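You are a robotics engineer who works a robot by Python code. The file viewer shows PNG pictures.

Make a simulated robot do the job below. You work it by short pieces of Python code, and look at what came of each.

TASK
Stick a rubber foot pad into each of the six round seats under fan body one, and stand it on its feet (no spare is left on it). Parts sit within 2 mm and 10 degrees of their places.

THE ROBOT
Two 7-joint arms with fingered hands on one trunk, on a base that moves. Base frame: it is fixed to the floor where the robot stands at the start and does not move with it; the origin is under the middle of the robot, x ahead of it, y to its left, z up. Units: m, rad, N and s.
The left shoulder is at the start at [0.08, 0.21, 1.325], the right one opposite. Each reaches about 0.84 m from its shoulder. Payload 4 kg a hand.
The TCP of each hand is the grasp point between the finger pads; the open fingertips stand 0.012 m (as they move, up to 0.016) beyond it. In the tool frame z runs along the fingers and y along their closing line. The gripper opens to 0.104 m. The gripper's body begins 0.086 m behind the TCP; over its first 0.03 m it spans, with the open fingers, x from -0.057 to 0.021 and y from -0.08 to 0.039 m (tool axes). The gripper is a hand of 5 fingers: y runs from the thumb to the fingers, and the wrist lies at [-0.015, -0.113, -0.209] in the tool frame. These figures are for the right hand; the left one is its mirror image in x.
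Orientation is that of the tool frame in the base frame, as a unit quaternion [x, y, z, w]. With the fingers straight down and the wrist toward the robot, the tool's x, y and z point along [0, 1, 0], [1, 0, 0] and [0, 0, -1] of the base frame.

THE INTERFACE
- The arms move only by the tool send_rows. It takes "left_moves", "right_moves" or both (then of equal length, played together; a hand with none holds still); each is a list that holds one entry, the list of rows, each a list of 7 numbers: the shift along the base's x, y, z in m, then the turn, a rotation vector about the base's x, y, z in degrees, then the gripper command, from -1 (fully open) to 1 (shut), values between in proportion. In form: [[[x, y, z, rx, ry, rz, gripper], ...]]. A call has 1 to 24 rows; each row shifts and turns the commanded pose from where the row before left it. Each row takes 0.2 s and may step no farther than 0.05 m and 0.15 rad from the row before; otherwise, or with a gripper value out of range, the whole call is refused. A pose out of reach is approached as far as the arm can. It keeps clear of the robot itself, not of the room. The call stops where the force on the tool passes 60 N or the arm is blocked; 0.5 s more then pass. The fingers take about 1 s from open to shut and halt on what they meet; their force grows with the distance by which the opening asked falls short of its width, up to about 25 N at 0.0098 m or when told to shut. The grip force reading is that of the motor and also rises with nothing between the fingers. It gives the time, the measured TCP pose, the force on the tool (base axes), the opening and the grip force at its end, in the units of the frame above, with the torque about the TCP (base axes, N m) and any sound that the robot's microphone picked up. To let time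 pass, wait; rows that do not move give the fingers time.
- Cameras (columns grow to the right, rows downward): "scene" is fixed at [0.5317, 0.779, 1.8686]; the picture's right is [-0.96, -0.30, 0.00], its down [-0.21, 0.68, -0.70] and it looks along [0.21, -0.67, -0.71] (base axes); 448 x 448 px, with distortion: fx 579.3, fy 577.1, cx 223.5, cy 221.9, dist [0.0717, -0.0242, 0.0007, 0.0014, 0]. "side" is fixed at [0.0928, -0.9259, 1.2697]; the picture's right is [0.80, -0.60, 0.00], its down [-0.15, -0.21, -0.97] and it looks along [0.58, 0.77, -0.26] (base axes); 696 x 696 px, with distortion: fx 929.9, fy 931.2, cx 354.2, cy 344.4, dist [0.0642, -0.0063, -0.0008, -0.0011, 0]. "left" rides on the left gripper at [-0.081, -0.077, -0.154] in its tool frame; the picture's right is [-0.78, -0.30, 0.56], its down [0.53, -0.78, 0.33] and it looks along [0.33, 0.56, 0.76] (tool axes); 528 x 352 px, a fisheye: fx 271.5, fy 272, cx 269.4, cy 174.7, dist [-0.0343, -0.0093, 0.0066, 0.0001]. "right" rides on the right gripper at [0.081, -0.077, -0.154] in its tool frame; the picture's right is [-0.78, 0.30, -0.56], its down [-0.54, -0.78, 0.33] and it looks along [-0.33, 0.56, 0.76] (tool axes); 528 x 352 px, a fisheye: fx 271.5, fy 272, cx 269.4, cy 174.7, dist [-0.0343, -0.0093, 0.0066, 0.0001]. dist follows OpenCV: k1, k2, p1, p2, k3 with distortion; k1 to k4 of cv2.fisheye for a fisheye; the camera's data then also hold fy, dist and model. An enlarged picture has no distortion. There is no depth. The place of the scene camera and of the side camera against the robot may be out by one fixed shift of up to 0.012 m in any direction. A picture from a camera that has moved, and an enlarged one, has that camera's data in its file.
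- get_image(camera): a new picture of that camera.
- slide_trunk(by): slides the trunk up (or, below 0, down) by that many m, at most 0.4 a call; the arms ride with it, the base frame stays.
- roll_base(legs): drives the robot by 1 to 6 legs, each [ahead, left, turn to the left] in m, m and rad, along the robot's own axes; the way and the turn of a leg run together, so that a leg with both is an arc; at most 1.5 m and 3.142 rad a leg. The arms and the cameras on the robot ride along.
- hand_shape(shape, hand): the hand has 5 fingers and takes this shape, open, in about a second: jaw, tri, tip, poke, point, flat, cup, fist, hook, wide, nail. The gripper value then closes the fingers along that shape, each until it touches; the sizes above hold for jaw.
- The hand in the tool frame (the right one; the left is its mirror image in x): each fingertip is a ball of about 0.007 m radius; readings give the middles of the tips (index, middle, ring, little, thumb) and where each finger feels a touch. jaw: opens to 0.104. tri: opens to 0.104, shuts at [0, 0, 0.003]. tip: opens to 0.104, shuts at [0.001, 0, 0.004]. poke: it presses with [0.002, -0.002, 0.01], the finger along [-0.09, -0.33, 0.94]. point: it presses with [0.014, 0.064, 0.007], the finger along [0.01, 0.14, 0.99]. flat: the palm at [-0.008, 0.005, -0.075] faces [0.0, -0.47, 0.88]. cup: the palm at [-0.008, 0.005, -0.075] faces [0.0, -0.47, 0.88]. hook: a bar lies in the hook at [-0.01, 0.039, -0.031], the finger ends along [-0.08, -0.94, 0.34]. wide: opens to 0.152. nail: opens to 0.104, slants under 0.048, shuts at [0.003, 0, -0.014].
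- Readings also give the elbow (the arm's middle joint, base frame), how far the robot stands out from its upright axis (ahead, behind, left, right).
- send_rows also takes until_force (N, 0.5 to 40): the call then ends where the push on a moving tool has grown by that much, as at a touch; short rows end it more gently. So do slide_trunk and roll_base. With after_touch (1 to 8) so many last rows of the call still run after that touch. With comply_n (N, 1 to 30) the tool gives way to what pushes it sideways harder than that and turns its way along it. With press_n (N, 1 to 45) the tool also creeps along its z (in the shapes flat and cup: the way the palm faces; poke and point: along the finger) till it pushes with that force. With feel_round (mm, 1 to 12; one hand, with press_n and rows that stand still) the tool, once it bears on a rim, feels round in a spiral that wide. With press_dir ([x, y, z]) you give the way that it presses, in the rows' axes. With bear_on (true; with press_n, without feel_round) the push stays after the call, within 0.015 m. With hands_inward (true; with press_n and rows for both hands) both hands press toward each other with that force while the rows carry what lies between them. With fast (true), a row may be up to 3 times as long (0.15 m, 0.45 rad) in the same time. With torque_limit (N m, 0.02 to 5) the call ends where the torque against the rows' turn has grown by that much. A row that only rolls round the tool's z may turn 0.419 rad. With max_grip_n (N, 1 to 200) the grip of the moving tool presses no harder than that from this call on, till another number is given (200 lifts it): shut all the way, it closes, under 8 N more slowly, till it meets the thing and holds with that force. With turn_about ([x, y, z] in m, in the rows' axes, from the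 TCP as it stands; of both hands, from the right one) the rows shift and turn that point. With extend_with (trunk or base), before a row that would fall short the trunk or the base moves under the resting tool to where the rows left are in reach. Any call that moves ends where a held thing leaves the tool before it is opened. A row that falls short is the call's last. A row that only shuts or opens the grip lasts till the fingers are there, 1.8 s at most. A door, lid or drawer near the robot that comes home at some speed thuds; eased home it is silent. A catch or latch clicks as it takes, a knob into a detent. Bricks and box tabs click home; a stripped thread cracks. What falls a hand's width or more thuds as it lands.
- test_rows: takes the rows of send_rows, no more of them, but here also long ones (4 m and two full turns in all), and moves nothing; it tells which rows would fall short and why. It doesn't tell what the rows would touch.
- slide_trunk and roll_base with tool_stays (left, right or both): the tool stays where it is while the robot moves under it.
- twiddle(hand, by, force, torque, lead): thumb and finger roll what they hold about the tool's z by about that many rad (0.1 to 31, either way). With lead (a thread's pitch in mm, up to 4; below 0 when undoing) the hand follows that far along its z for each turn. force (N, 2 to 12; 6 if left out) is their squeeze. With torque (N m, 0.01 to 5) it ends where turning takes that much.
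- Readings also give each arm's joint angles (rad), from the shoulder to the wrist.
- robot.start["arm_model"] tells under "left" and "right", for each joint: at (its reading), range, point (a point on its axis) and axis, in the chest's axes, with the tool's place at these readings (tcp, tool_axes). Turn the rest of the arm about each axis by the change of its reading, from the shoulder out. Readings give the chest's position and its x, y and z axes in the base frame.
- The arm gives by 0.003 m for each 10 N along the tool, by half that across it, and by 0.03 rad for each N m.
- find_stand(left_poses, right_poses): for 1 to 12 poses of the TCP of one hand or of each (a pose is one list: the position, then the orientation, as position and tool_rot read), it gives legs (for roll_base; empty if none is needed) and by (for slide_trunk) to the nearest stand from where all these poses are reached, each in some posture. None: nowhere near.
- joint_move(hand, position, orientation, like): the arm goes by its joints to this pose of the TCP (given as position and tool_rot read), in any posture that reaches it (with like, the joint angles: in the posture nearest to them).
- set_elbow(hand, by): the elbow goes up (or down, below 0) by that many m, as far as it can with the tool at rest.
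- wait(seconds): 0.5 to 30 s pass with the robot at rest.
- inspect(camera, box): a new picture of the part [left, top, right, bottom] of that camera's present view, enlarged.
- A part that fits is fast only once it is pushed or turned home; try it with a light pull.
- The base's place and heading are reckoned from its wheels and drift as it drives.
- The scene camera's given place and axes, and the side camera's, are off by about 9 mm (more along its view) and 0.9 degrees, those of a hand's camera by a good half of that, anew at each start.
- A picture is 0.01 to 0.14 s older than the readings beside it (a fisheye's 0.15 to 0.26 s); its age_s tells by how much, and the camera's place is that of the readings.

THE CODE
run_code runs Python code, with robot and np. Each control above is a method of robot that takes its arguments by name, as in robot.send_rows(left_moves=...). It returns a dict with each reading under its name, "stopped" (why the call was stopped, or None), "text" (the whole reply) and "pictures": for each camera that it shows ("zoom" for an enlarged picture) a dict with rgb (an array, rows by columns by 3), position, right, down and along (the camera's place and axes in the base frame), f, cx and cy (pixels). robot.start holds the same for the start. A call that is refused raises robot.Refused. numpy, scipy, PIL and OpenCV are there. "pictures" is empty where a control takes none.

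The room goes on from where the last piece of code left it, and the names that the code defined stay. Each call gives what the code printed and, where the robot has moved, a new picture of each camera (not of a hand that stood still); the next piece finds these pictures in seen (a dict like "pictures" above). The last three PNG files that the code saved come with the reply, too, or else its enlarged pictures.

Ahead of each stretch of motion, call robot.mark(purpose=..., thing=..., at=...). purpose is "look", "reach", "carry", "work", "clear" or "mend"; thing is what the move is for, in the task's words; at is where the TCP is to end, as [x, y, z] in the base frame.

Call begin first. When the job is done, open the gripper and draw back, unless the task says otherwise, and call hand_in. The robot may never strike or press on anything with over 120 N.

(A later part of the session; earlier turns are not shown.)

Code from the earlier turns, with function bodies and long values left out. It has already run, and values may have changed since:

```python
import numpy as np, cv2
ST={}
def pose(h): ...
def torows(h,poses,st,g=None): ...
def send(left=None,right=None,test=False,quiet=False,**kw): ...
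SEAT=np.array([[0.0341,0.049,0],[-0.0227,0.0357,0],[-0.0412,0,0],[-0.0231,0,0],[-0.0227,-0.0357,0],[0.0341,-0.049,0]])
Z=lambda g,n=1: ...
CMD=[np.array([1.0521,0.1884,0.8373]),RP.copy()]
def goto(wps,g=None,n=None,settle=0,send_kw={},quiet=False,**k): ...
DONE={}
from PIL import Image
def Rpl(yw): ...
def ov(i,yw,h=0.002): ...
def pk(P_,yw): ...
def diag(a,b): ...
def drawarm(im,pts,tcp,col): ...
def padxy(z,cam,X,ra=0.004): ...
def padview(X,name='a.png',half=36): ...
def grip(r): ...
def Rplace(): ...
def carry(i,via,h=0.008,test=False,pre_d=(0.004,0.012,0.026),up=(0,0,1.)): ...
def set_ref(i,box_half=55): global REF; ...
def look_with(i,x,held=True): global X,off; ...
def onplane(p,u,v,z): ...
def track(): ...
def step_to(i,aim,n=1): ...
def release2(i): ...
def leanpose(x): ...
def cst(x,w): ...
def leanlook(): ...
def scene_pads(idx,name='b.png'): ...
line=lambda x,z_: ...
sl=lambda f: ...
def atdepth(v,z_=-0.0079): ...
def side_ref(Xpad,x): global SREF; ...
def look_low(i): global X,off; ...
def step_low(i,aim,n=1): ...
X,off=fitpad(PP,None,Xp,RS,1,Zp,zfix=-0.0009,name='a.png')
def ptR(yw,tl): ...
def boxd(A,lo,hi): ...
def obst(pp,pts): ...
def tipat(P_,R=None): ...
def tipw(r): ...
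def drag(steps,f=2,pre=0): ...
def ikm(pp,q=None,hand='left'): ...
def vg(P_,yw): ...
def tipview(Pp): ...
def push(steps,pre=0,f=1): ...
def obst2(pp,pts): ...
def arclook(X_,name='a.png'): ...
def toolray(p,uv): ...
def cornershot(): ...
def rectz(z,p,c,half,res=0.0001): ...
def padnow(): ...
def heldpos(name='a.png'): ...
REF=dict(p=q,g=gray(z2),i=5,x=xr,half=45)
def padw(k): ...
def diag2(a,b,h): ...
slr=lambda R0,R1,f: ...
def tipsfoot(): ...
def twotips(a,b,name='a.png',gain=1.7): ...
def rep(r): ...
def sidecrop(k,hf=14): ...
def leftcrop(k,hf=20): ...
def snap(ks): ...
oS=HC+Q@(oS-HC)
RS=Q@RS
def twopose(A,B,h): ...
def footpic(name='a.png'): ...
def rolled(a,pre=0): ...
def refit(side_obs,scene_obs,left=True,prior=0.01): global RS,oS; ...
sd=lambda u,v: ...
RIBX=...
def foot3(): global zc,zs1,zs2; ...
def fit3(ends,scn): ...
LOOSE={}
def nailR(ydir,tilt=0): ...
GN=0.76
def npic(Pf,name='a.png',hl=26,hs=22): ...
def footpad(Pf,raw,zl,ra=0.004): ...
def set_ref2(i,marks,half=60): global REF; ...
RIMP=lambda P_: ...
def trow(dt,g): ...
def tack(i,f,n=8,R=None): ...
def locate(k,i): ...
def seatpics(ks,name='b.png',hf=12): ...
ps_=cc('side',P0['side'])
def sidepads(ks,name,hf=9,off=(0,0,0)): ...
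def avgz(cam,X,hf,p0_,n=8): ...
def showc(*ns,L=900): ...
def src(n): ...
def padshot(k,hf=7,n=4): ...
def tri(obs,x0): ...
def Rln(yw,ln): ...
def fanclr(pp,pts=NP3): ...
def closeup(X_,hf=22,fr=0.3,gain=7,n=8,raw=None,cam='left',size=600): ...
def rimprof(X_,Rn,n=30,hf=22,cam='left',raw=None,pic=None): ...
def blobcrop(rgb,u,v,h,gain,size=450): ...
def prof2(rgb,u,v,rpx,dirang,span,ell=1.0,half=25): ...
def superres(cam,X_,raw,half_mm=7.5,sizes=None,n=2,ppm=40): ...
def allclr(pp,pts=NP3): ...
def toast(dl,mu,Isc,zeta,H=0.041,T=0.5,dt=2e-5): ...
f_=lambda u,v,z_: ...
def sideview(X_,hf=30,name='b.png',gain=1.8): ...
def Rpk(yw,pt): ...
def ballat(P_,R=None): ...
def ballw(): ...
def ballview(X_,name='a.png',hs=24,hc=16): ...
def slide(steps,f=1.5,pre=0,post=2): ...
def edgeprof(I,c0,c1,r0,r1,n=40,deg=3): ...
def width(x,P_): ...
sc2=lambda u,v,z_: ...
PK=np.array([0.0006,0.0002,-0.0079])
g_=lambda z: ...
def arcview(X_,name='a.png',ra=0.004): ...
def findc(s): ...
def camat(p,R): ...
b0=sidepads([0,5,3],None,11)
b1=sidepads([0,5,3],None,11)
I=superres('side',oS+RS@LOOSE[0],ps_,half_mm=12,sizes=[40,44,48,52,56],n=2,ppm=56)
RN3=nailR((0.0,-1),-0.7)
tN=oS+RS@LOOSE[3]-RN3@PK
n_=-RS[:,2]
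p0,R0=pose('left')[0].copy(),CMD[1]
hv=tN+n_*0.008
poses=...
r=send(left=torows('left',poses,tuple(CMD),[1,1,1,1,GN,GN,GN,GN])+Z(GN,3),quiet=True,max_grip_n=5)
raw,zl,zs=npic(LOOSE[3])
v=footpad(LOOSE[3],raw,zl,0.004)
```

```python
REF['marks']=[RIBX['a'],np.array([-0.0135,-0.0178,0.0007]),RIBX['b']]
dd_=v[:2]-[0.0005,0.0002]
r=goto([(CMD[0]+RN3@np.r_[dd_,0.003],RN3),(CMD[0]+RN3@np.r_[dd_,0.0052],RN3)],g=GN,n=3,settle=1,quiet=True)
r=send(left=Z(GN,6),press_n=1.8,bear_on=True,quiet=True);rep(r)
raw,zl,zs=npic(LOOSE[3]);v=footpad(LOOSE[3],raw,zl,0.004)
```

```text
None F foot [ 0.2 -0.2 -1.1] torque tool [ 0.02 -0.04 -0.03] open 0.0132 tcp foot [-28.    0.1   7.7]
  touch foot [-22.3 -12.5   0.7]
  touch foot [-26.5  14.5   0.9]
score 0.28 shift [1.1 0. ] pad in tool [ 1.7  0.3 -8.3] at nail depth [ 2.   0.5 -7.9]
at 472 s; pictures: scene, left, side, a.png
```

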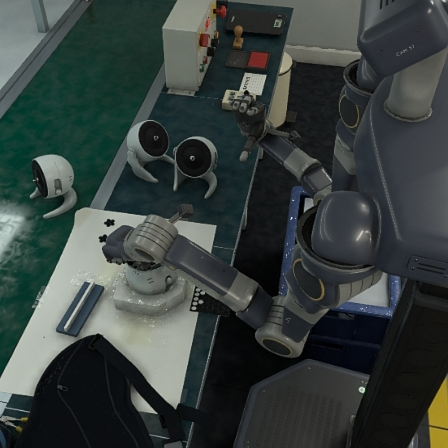

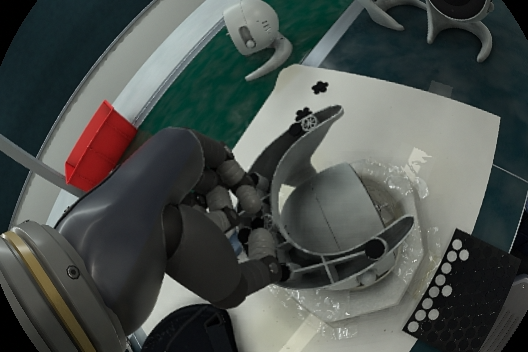

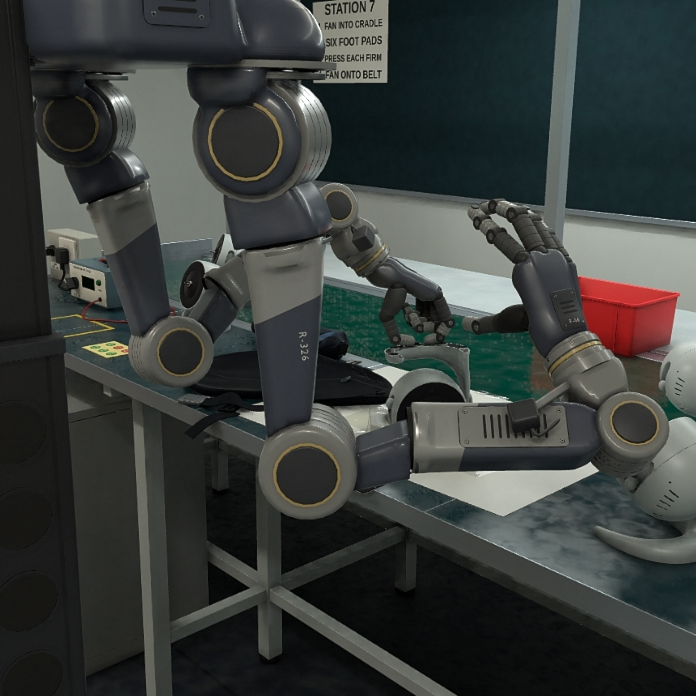

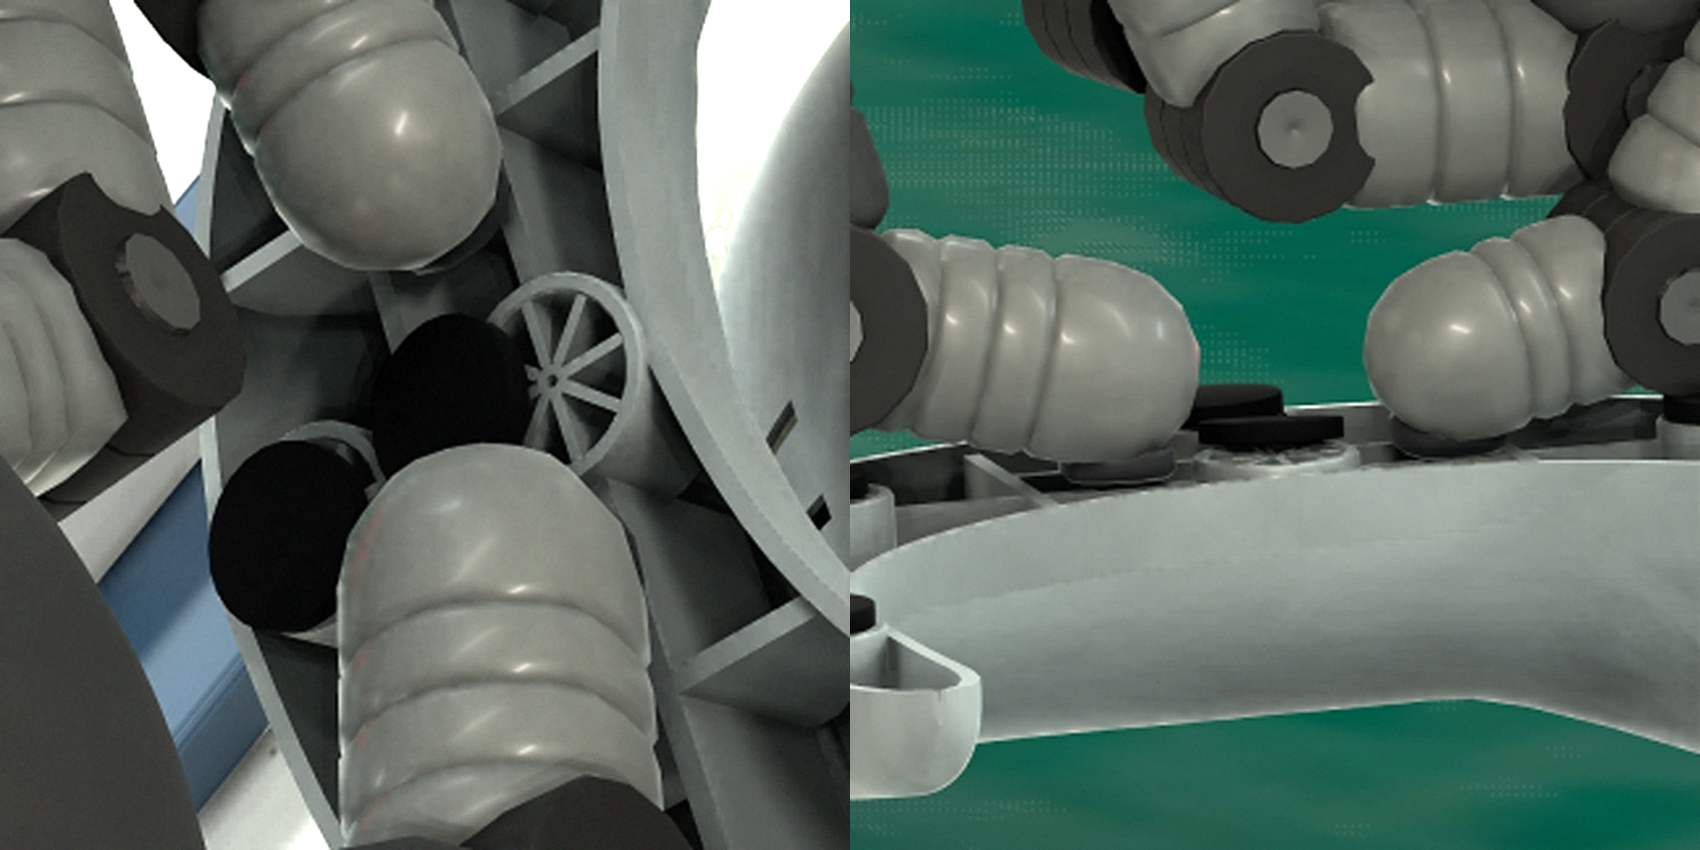

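```python
r=send(left=trow((0.0003,0,-0.0014),GN)+trow((0.0013,0.0002,0),GN)+Z(GN,1),quiet=True)
r=send(left=Z(GN,6),press_n=2.0,bear_on=True,quiet=True);rep(r)
raw,zl,zs=npic(LOOSE[3]);v=footpad(LOOSE[3],raw,zl,0.004)
```

```text
None F foot [-0. -0. -2.] torque tool [-0.02 -0.01 -0.01] open 0.0128 tcp foot [-28.1  -1.4   7.3]
  touch foot [-22.2 -12.1   0.2]
  touch foot [-26.8  12.4   0.3]
score 0.28 shift [ 0.1 -0.9] pad in tool [ 0.3  0.8 -7.9] at nail depth [ 0.3  0.8 -7.9]
at 475 s; pictures: scene, side, a.png
```

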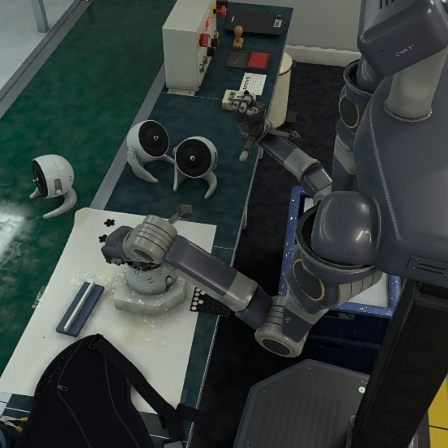

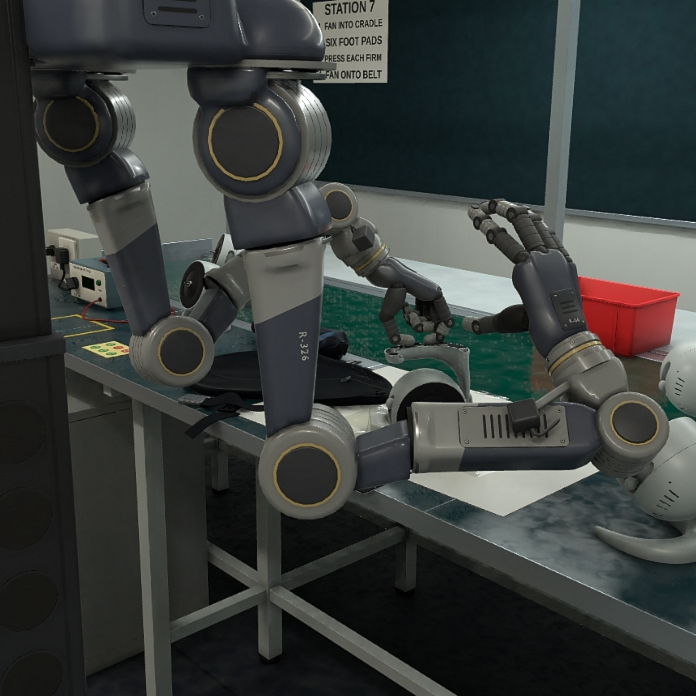

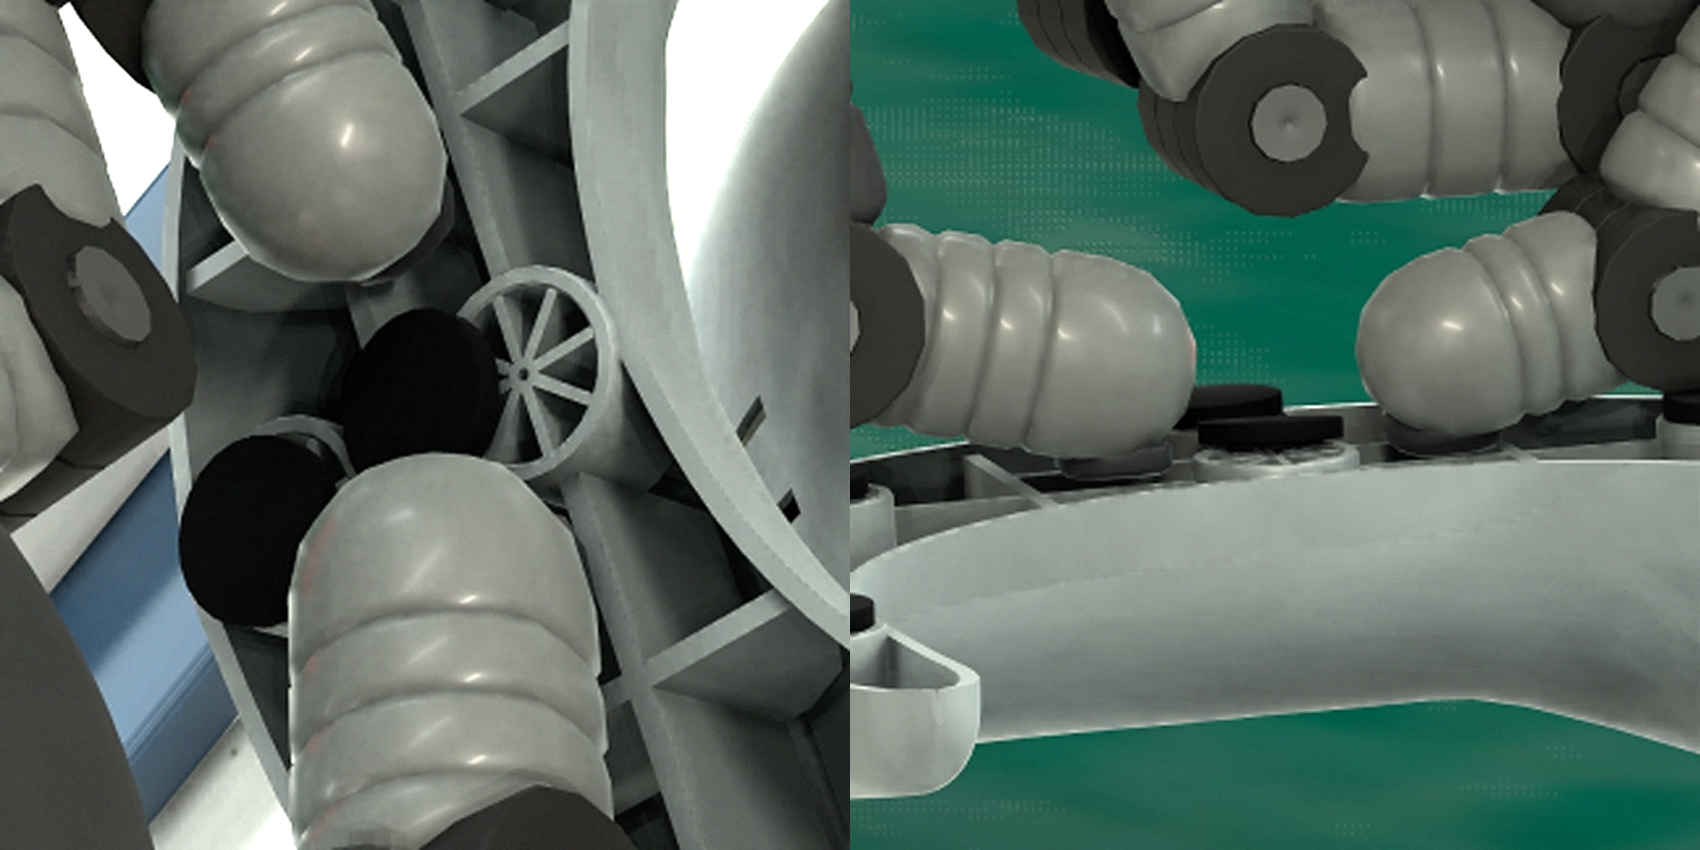

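```python
r=send(left=Z(1.0,5),max_grip_n=5,press_n=2.0,quiet=True);rep(r);grip(r)
raw,zl,zs=npic(LOOSE[3]);h1=heldpos(None)
```

```text
None F foot [-0.1 -0.5 -1.7] torque tool [ 0.02  0.   -0.  ] open 0.0068 tcp foot [-28.1  -1.    7.4]
  touch foot [-26.   -7.1  -0.7]
  touch foot [-26.2   4.4  -2.4]
None 0.0068 4.8 [[-0.0021, 0.0061, -0.008], None, None, None, [-0.0019, -0.0053, -0.0099]] [0.0, 0.1, 1.2] [-0.0037, 0.0094, -0.0134] [-0.0021, -0.0108, -0.0162] [0.9376 0.055  0.9091]
held pad score 0.19 tool xy mm [ 0.4  -0.64]
at 476 s; pictures: scene, left, side, a.png
```

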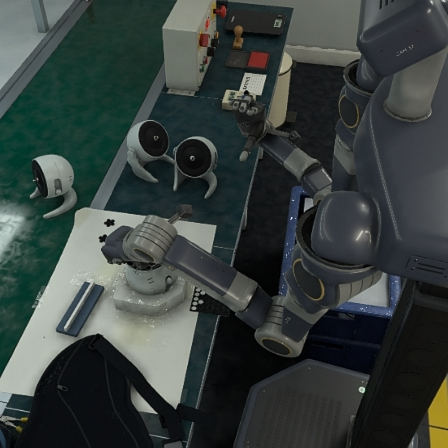

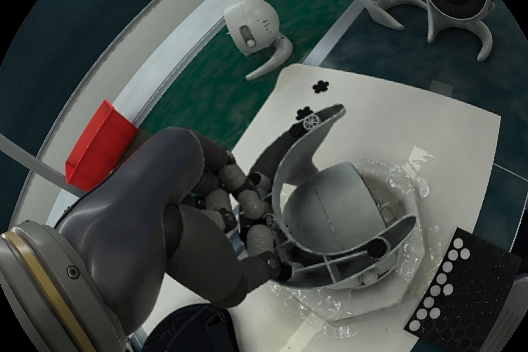

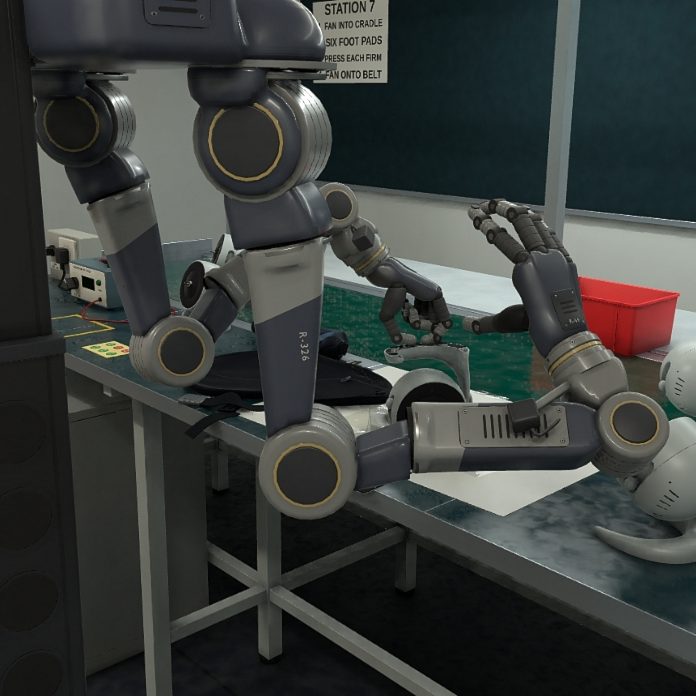

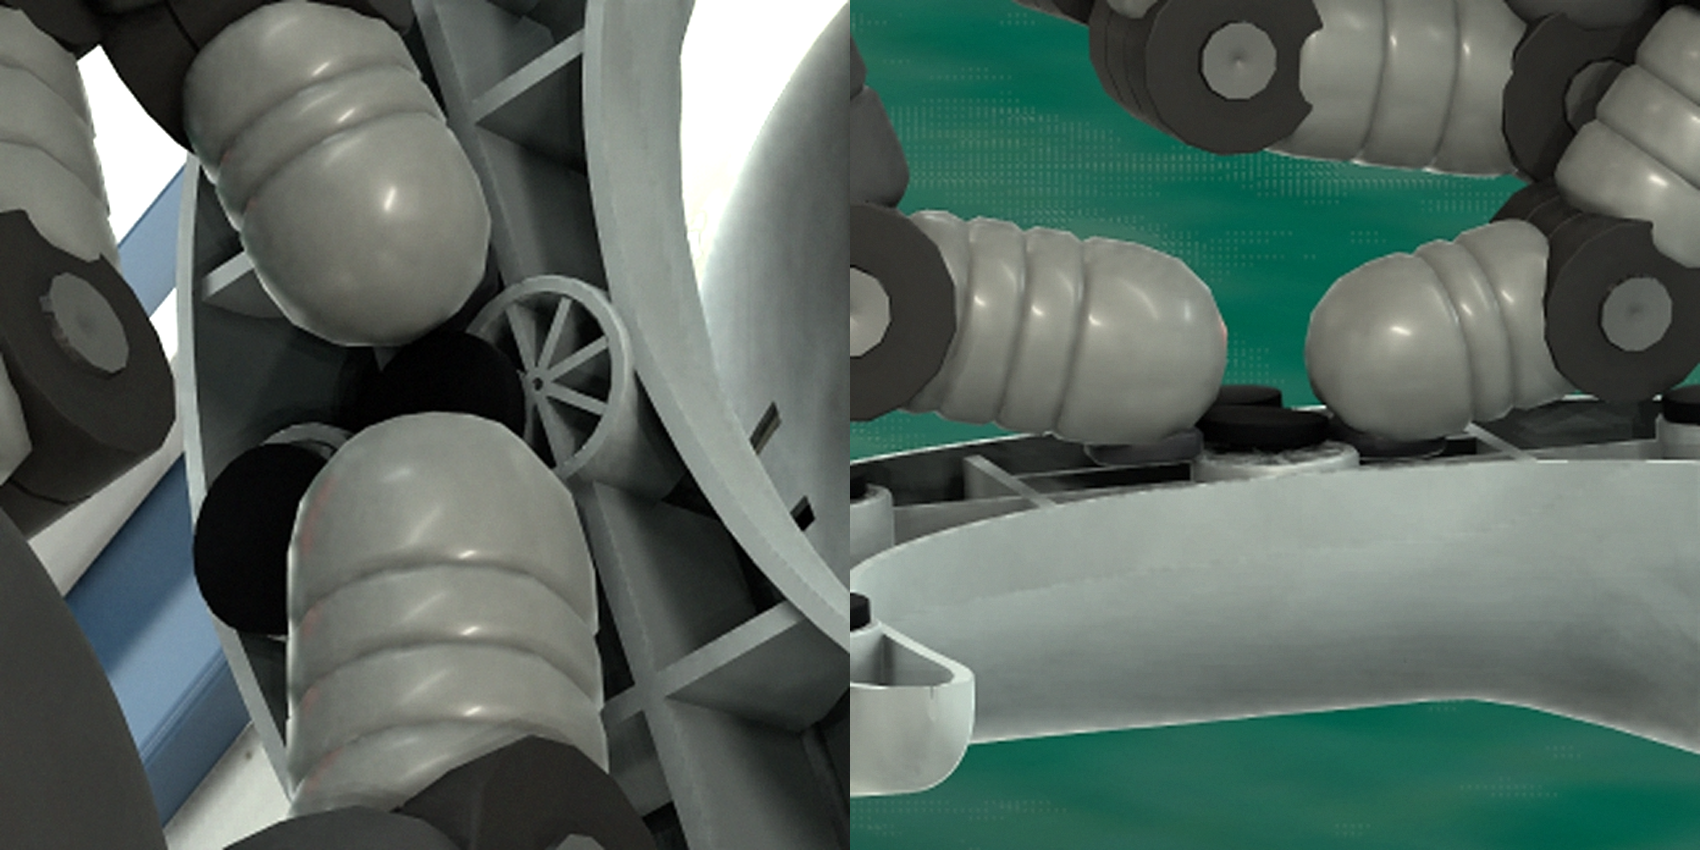

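```python
PADT=np.array([-0.0008,-0.0004,-0.0086]);CMD[0]=pose('left')[0];n_=-RS[:,2]
x=track();SAMP=[];look_with(3,x)
off0=np.array([np.clip(off[0],-0.0062,-0.004),np.clip(off[1],-0.0012,0.0008),-0.001])
d=np.array([0.0001,0,-0.0030])-off0;p0=CMD[0].copy()
robot.mark(purpose='carry',thing='rubber foot pad',at=[float(a) for a in p0+RS@d])
poses=[(p0+n_*0.0012,RN3),(p0+n_*0.0028,RN3),(p0+RS@np.array([d[0]*0.5,d[1]*0.5,-0.003]),RN3),(p0+RS@np.array([d[0],d[1],-0.0026]),RN3)]
r=send(left=torows('left',poses,tuple(CMD),1)+Z(1,3),quiet=True,max_grip_n=5);CMD[0],CMD[1]=poses[-1];grip(r)
SAMP=[];x=track();look_with(3,x)
```

```text
mark 0.34 [-4.8   1.92]; mark 0.99 [0.48 0.24]; mark 0.71 [1.2  0.12]; cam [0.2 0.2 0.1] [-0.  0.]
pad rel. seat 3 mm (foot axes) [-6.19 -0.24 -1.22] tilt 2.1 score 0.85
None 0.0062 5.5 [[-0.0013, 0.0039, -0.0095], None, None, None, [-0.0021, -0.007, -0.0103]] [-0.4, -0.3, -0.2] [-0.0037, 0.0094, -0.0134] [-0.0017, -0.0124, -0.016] [0.9342 0.0511 0.9111]
mark 0.49 [-1.68 -2.28]; mark 0.95 [0.96 0.36]; mark 0.17 [-3.6  4.8]; cam [0.3 0.4 0.2] [-0.  0.]
pad rel. seat 3 mm (foot axes) [-0.51  1.01 -3.21] tilt 5.0 score 0.93
at 478 s; pictures: scene, left, side, a.png
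```

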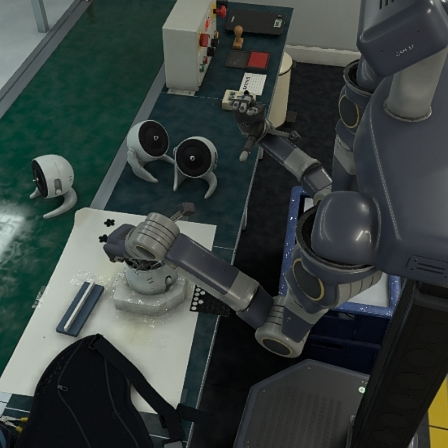

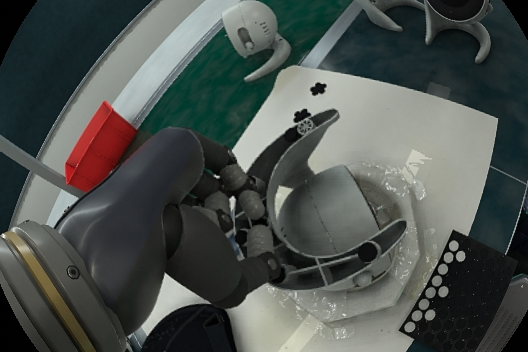

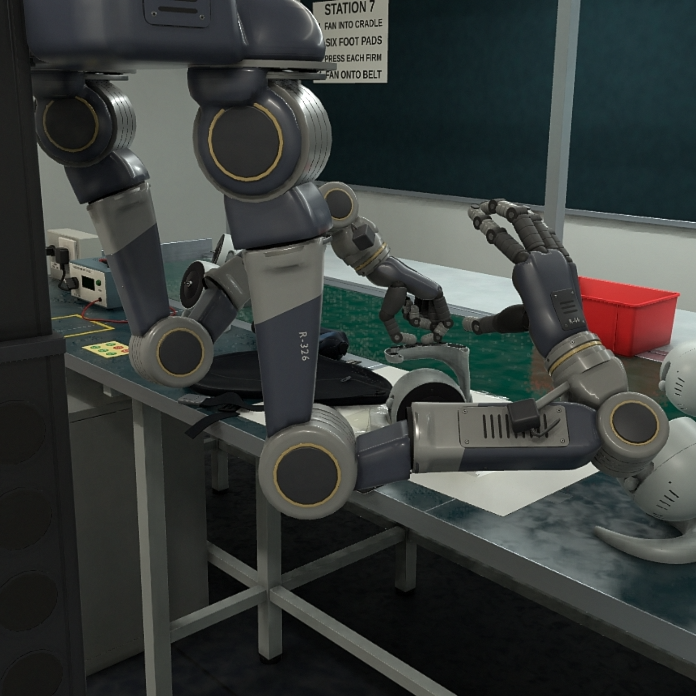

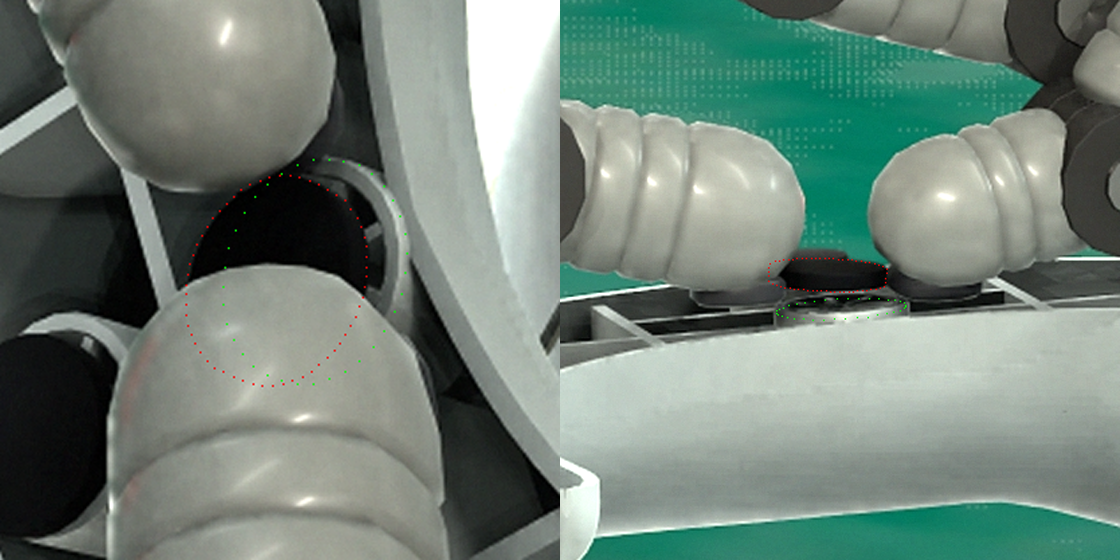

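```python
r=goto([(CMD[0]+RS@np.array([0.0006,-0.0008,0.0007]),RN3)],g=1,n=1,settle=3,quiet=True);grip(r)
SAMP=[];x=track();look_with(3,x)
```

```text
None 0.0058 5.5 [[-0.0025, 0.0028, -0.008], None, None, None, [-0.0025, -0.0075, -0.0072]] [0.7, -0.6, 0.5] [-0.0037, 0.0094, -0.0134] [-0.004, -0.0116, -0.0148] [0.9357 0.052  0.9103]
mark 0.5 [-0.72  2.16]; mark 0.94 [0.6  0.72]; mark 0.29 [-3.72  4.8 ]; cam [0.4 0.1 0.3] [-0. -0.]
pad rel. seat 3 mm (foot axes) [-0.65 -0.49 -1.52] tilt 5.5 score 0.9
at 479 s; pictures: scene, side, a.png
```

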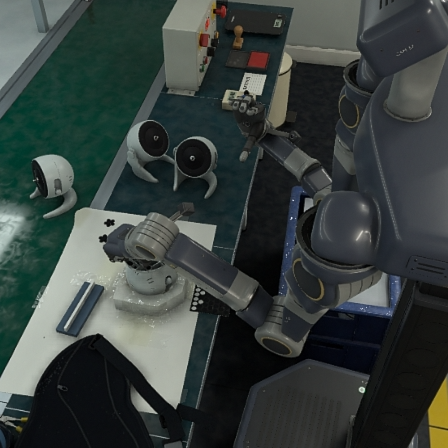

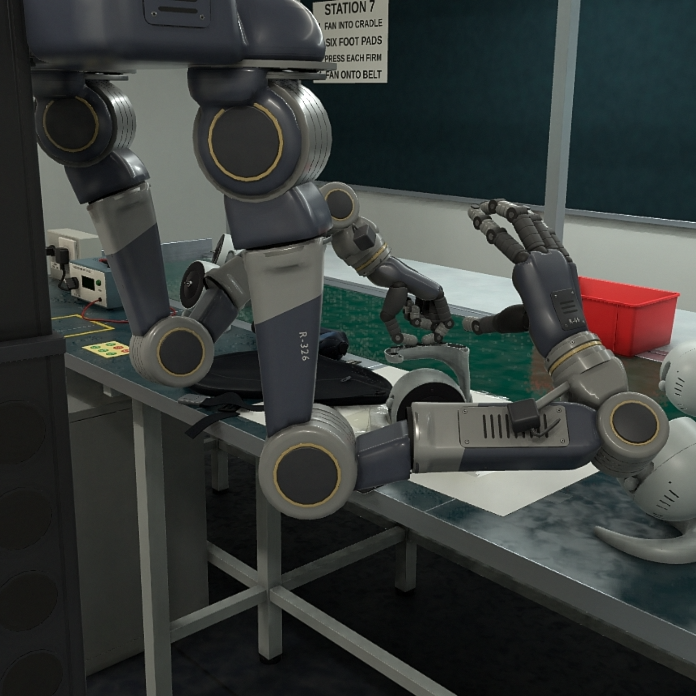

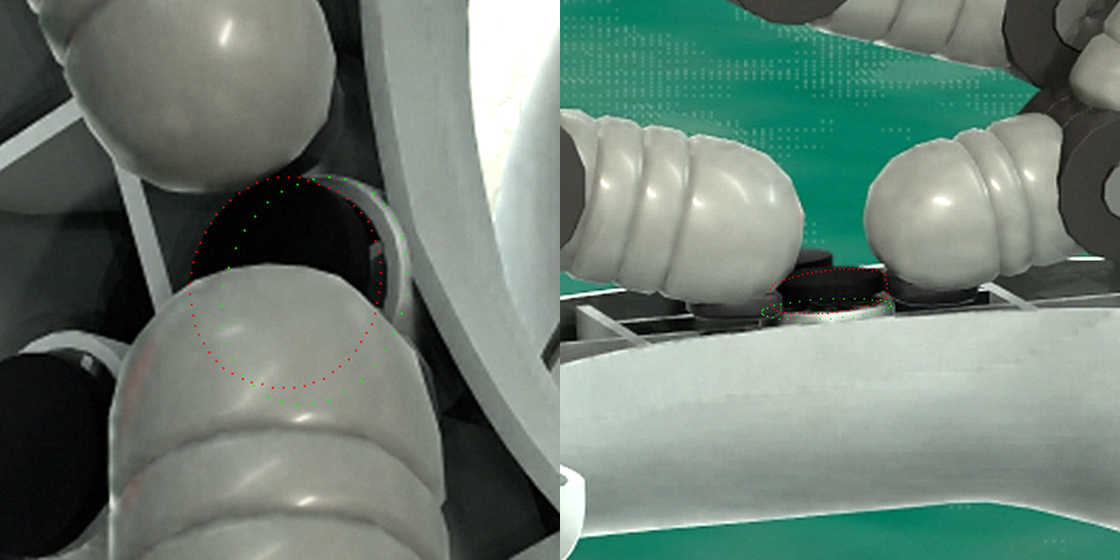

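```python
r=goto([(CMD[0]+RS@np.array([0.0011,0.0003,-0.0003]),RN3)],g=1,n=1,settle=3,quiet=True);grip(r)
SAMP=[];x=track();look_with(3,x)
```

```text
None 0.0057 4.8 [[-0.0024, 0.0028, -0.0086], None, None, None, [-0.0031, -0.0074, -0.0077]] [-0.4, -0.3, -0.1] [-0.0037, 0.0094, -0.0134] [-0.004, -0.0116, -0.0148] [0.9351 0.0512 0.9105]
mark 0.51 [0.84 1.32]; mark 0.92 [1.8 0. ]; mark 0.43 [-1.08  4.8 ]; cam [0.2 1.  0.2] [-0.1  0. ]
pad rel. seat 3 mm (foot axes) [ 0.36 -0.42 -1.74] tilt 6.5 score 0.82
at 479 s; pictures: scene, side, a.png
```

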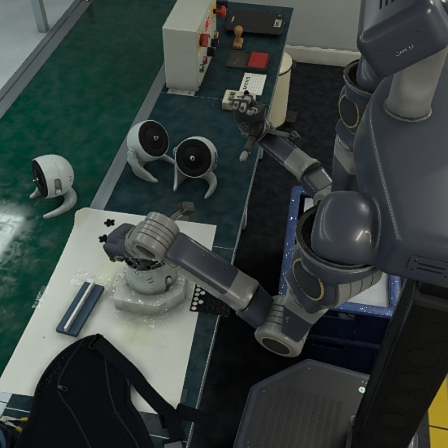

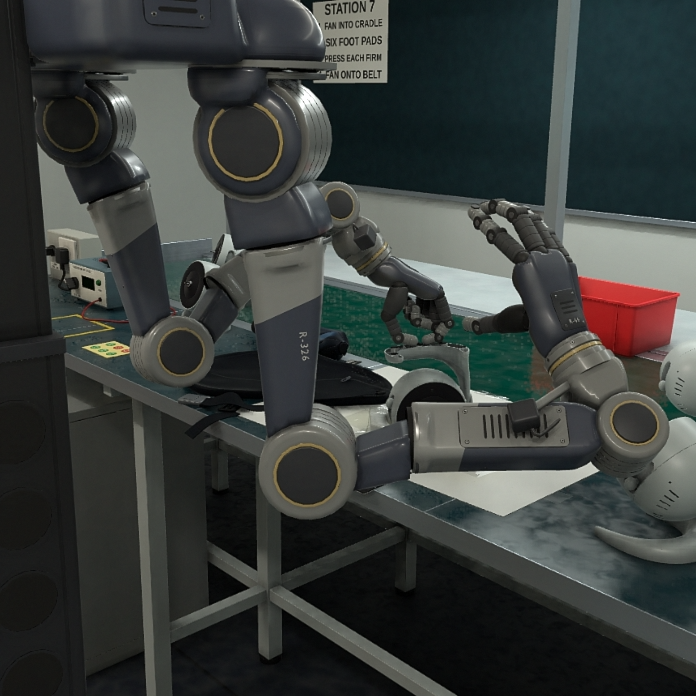

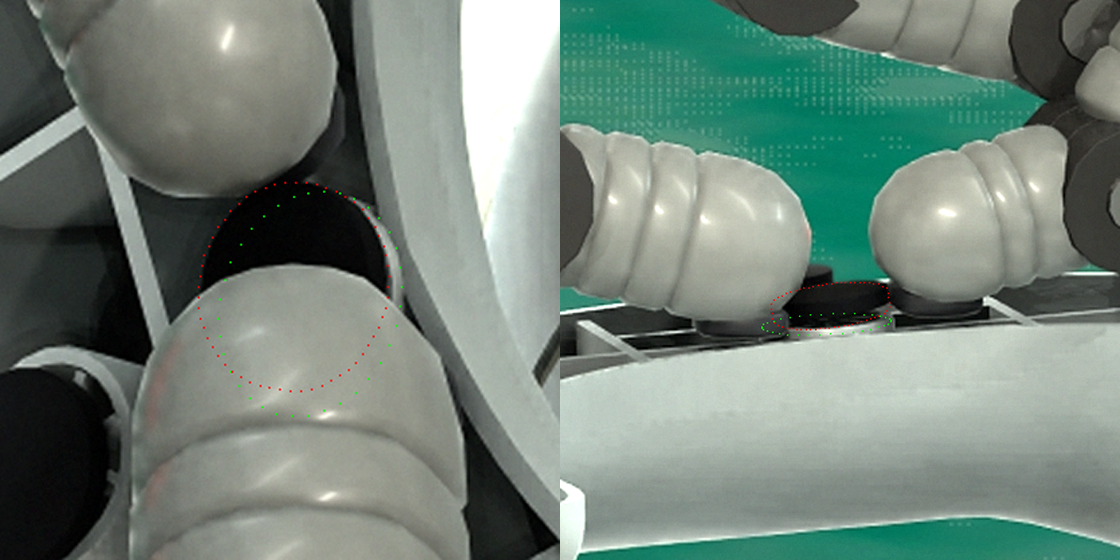

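```python
r=send(left=Z(0.68,3),quiet=True);grip(r);look_with(3,track(),held=False)
```

```text
None 0.0167 0.1 None [1.3, -0.1, -1.2] [-0.0034, 0.0148, -0.0137] [-0.0032, -0.0173, -0.0145] [0.9349 0.0513 0.9102]
mark 0.49 [ 0.12 -4.8 ]; mark 0.94 [1.68 0.  ]; mark 0.33 [-4.08 -3.  ]; cam [0.2 0.9 0.2] [-0.1  0. ]
pad rel. seat 3 mm (foot axes) [ 0.72  3.23 -1.12] tilt 0.6 score 1.0
at 481 s; pictures: scene, left, side, b.png
```

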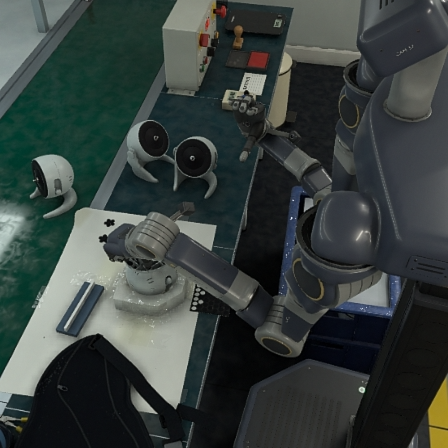

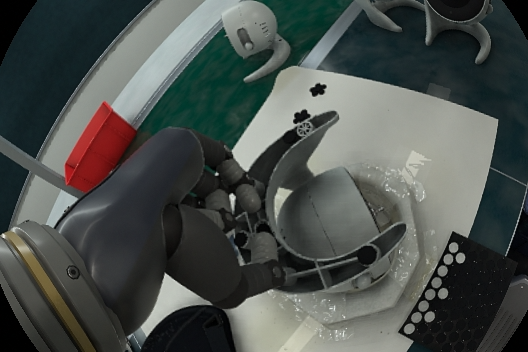

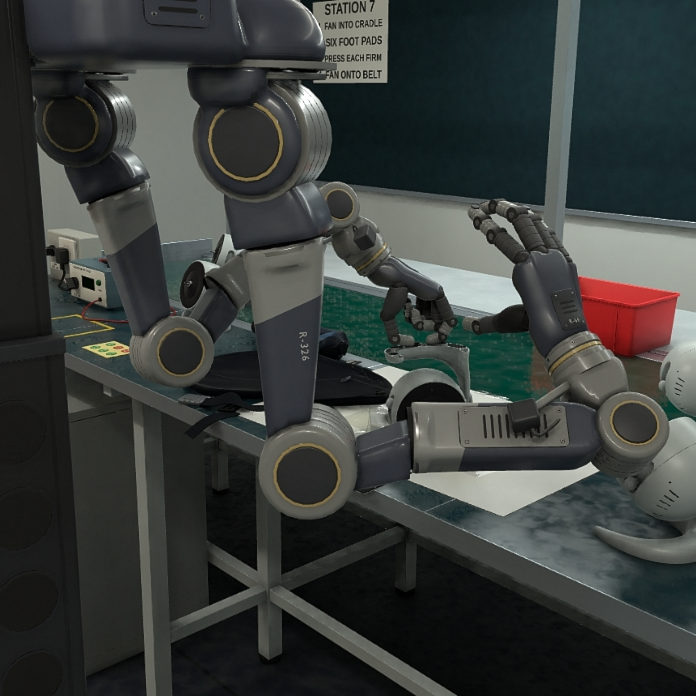

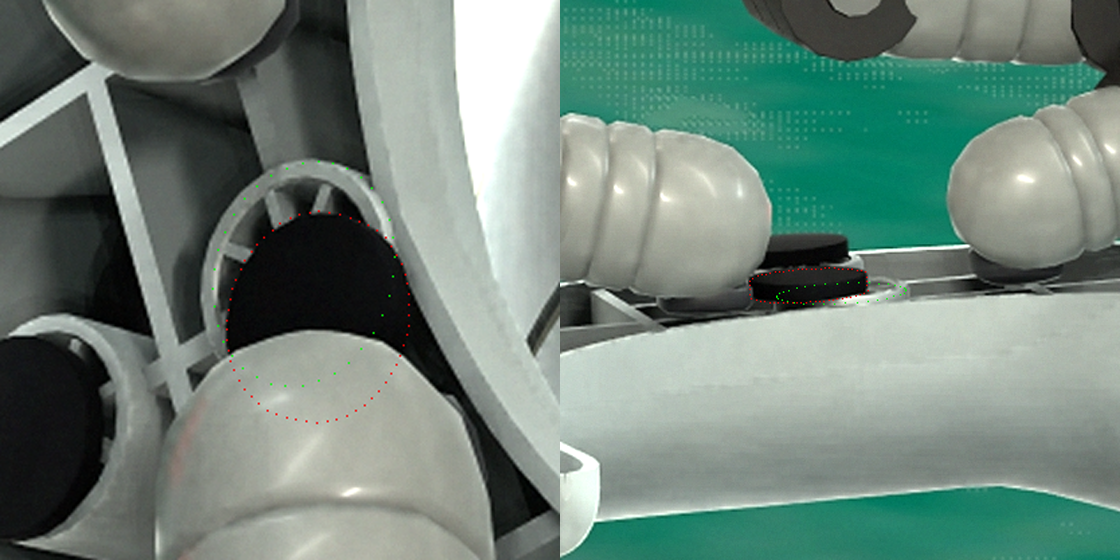

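```python
robot.mark(purpose='mend',thing='rubber foot pad (3 mm off seat 3)',at=[float(a) for a in CMD[0]+RS@np.array([0,-0.003,-0.0009])])
p0=CMD[0].copy();poses=[(p0+RS@np.array(d),RN3) for d in([0,0.0003,-0.0009],[0,-0.0005,-0.0009],[0,-0.0015,-0.0009],[0,-0.0024,-0.0009])]
r=send(left=torows('left',poses,tuple(CMD),0.68)+Z(0.68,2),quiet=True);CMD[0],CMD[1]=poses[-1];grip(r)
look_with(3,track(),held=False)
```

```text
None 0.0168 0.1 None [0.3, -0.2, -0.2] [-0.0032, 0.0164, -0.0147] [-0.0028, -0.0157, -0.0146] [0.9355 0.0503 0.9125]
mark 0.62 [-0.36  3.72]; mark 0.95 [-0.48 -1.2 ]; mark 0.17 [ 0.6  -3.12]; cam [-0.5  0.1 -0.4] [0. 0.]
pad rel. seat 3 mm (foot axes) [ 0.67  1.06 -1.13] tilt 1.4 score 1.11
at 483 s; pictures: scene, side, b.png
```

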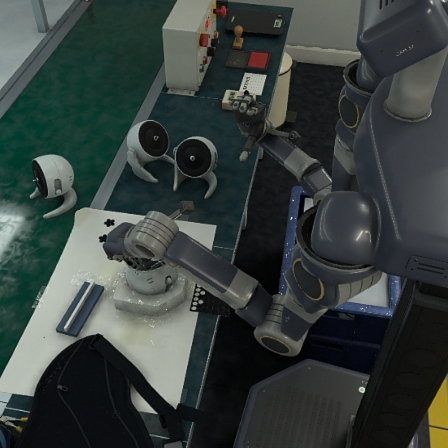

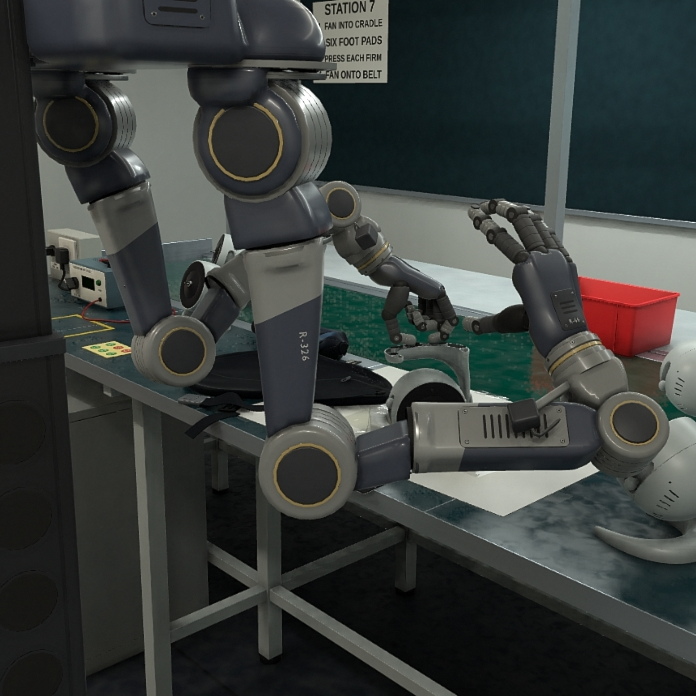

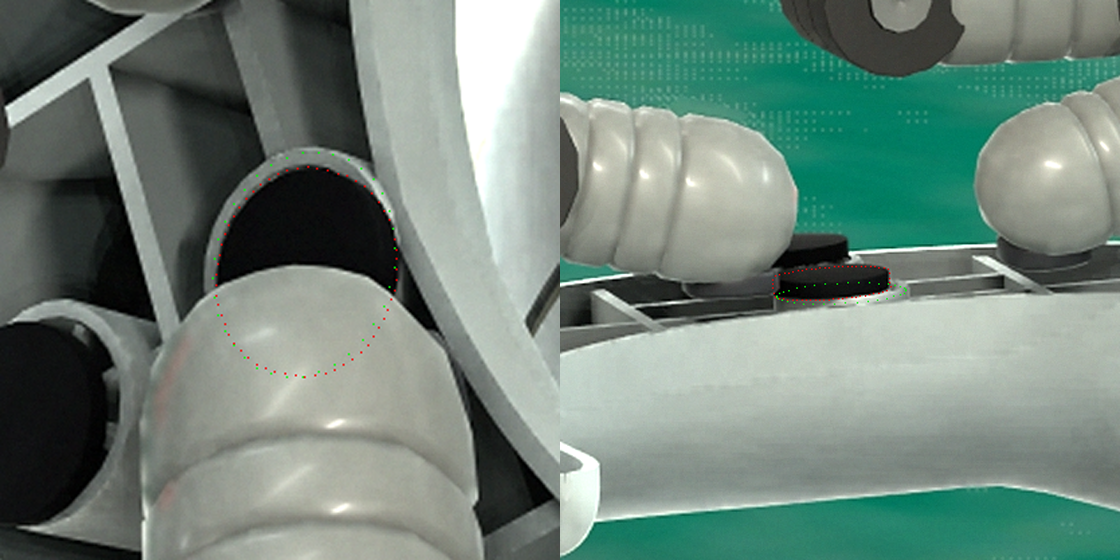

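```python
p0=CMD[0].copy();poses=[(p0+RS@np.array(d),RN3) for d in([0.0003,-0.0009,0],[0.0003,-0.0009,0])]
r=send(left=torows('left',poses,tuple(CMD),0.68)+Z(0.68,1),quiet=True);CMD[0],CMD[1]=poses[-1];grip(r)
look_with(3,track(),held=False)
```

```text
None 0.0168 0.1 None [0.2, -0.3, -0.9] [-0.0032, 0.0164, -0.0147] [-0.0028, -0.0157, -0.0146] [0.9369 0.0488 0.9117]
mark 0.6 [1.56 4.8 ]; mark 0.94 [1.56 0.84]; mark 0.27 [-2.04 -4.8 ]; cam [0.5 0.6 0.4] [-0.1  0. ]
pad rel. seat 3 mm (foot axes) [ 0.44 -0.01 -1.19] tilt 0.9 score 1.06
at 483 s; pictures: scene, side, b.png
```

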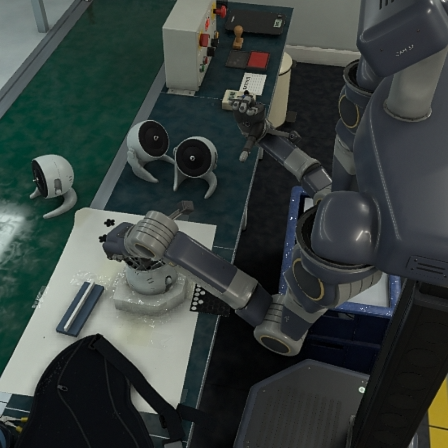

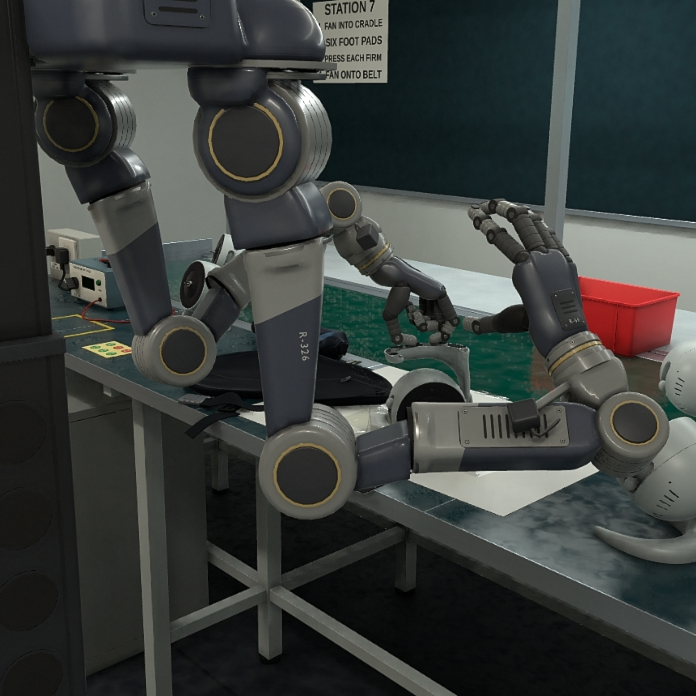

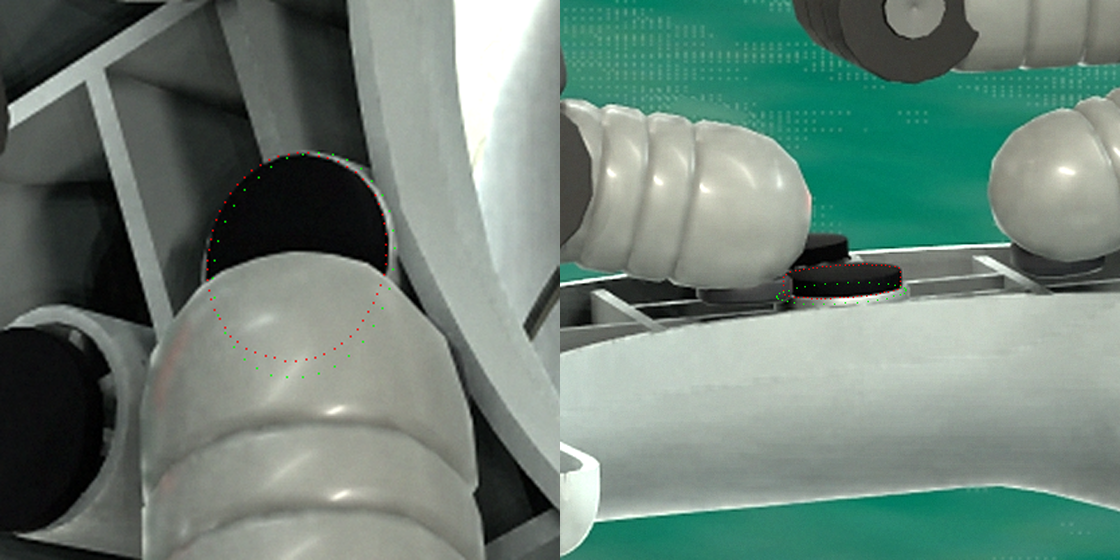

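```python
DONE[3]=np.array([0.0004,0.0,-0.001]);LOOSE[3]=SEAT[3]+DONE[3];n_=-RS[:,2]
p0=CMD[0].copy();sh=RS@np.array([-0.001,0.0034,0])
robot.mark(purpose='work',thing='rubber foot pad in seat 3',at=[float(a) for a in p0+sh+n_*0.001])
poses=[(p0+sh*0.6,RN3),(p0+sh+n_*0.0015,RN3),(p0+sh+n_*0.004,RN3),(p0+sh+n_*0.0042,RN3),(p0+sh+n_*0.0042,RN3),(p0+sh+n_*0.0042,RN3),(p0+sh+n_*0.0022,RN3)]
r=send(left=torows('left',poses,tuple(CMD),[0.68,0.68,0.68,1,1,1,1]),quiet=True,max_grip_n=5);CMD[0],CMD[1]=poses[-1]
b0=sidepads([3,5,0],None,11)
r=send(left=Z(1,9),press_n=4.5,quiet=True);rep(r);print(r['left_wrist_force']);CMD[0]=pose('left')[0]
b1=sidepads([3,5,0],None,11);Image.fromarray(np.vstack([b0,b1])).save('a.png')
```

```text
None F foot [-0.1  0.1 -3.4] torque tool [-0.03  0.    0.01] open 0.0 tcp foot [-21.4   0.9   6.6]
[0.9, 0.6, 4.6]
at 488 s; pictures: scene, left, side, a.png
```

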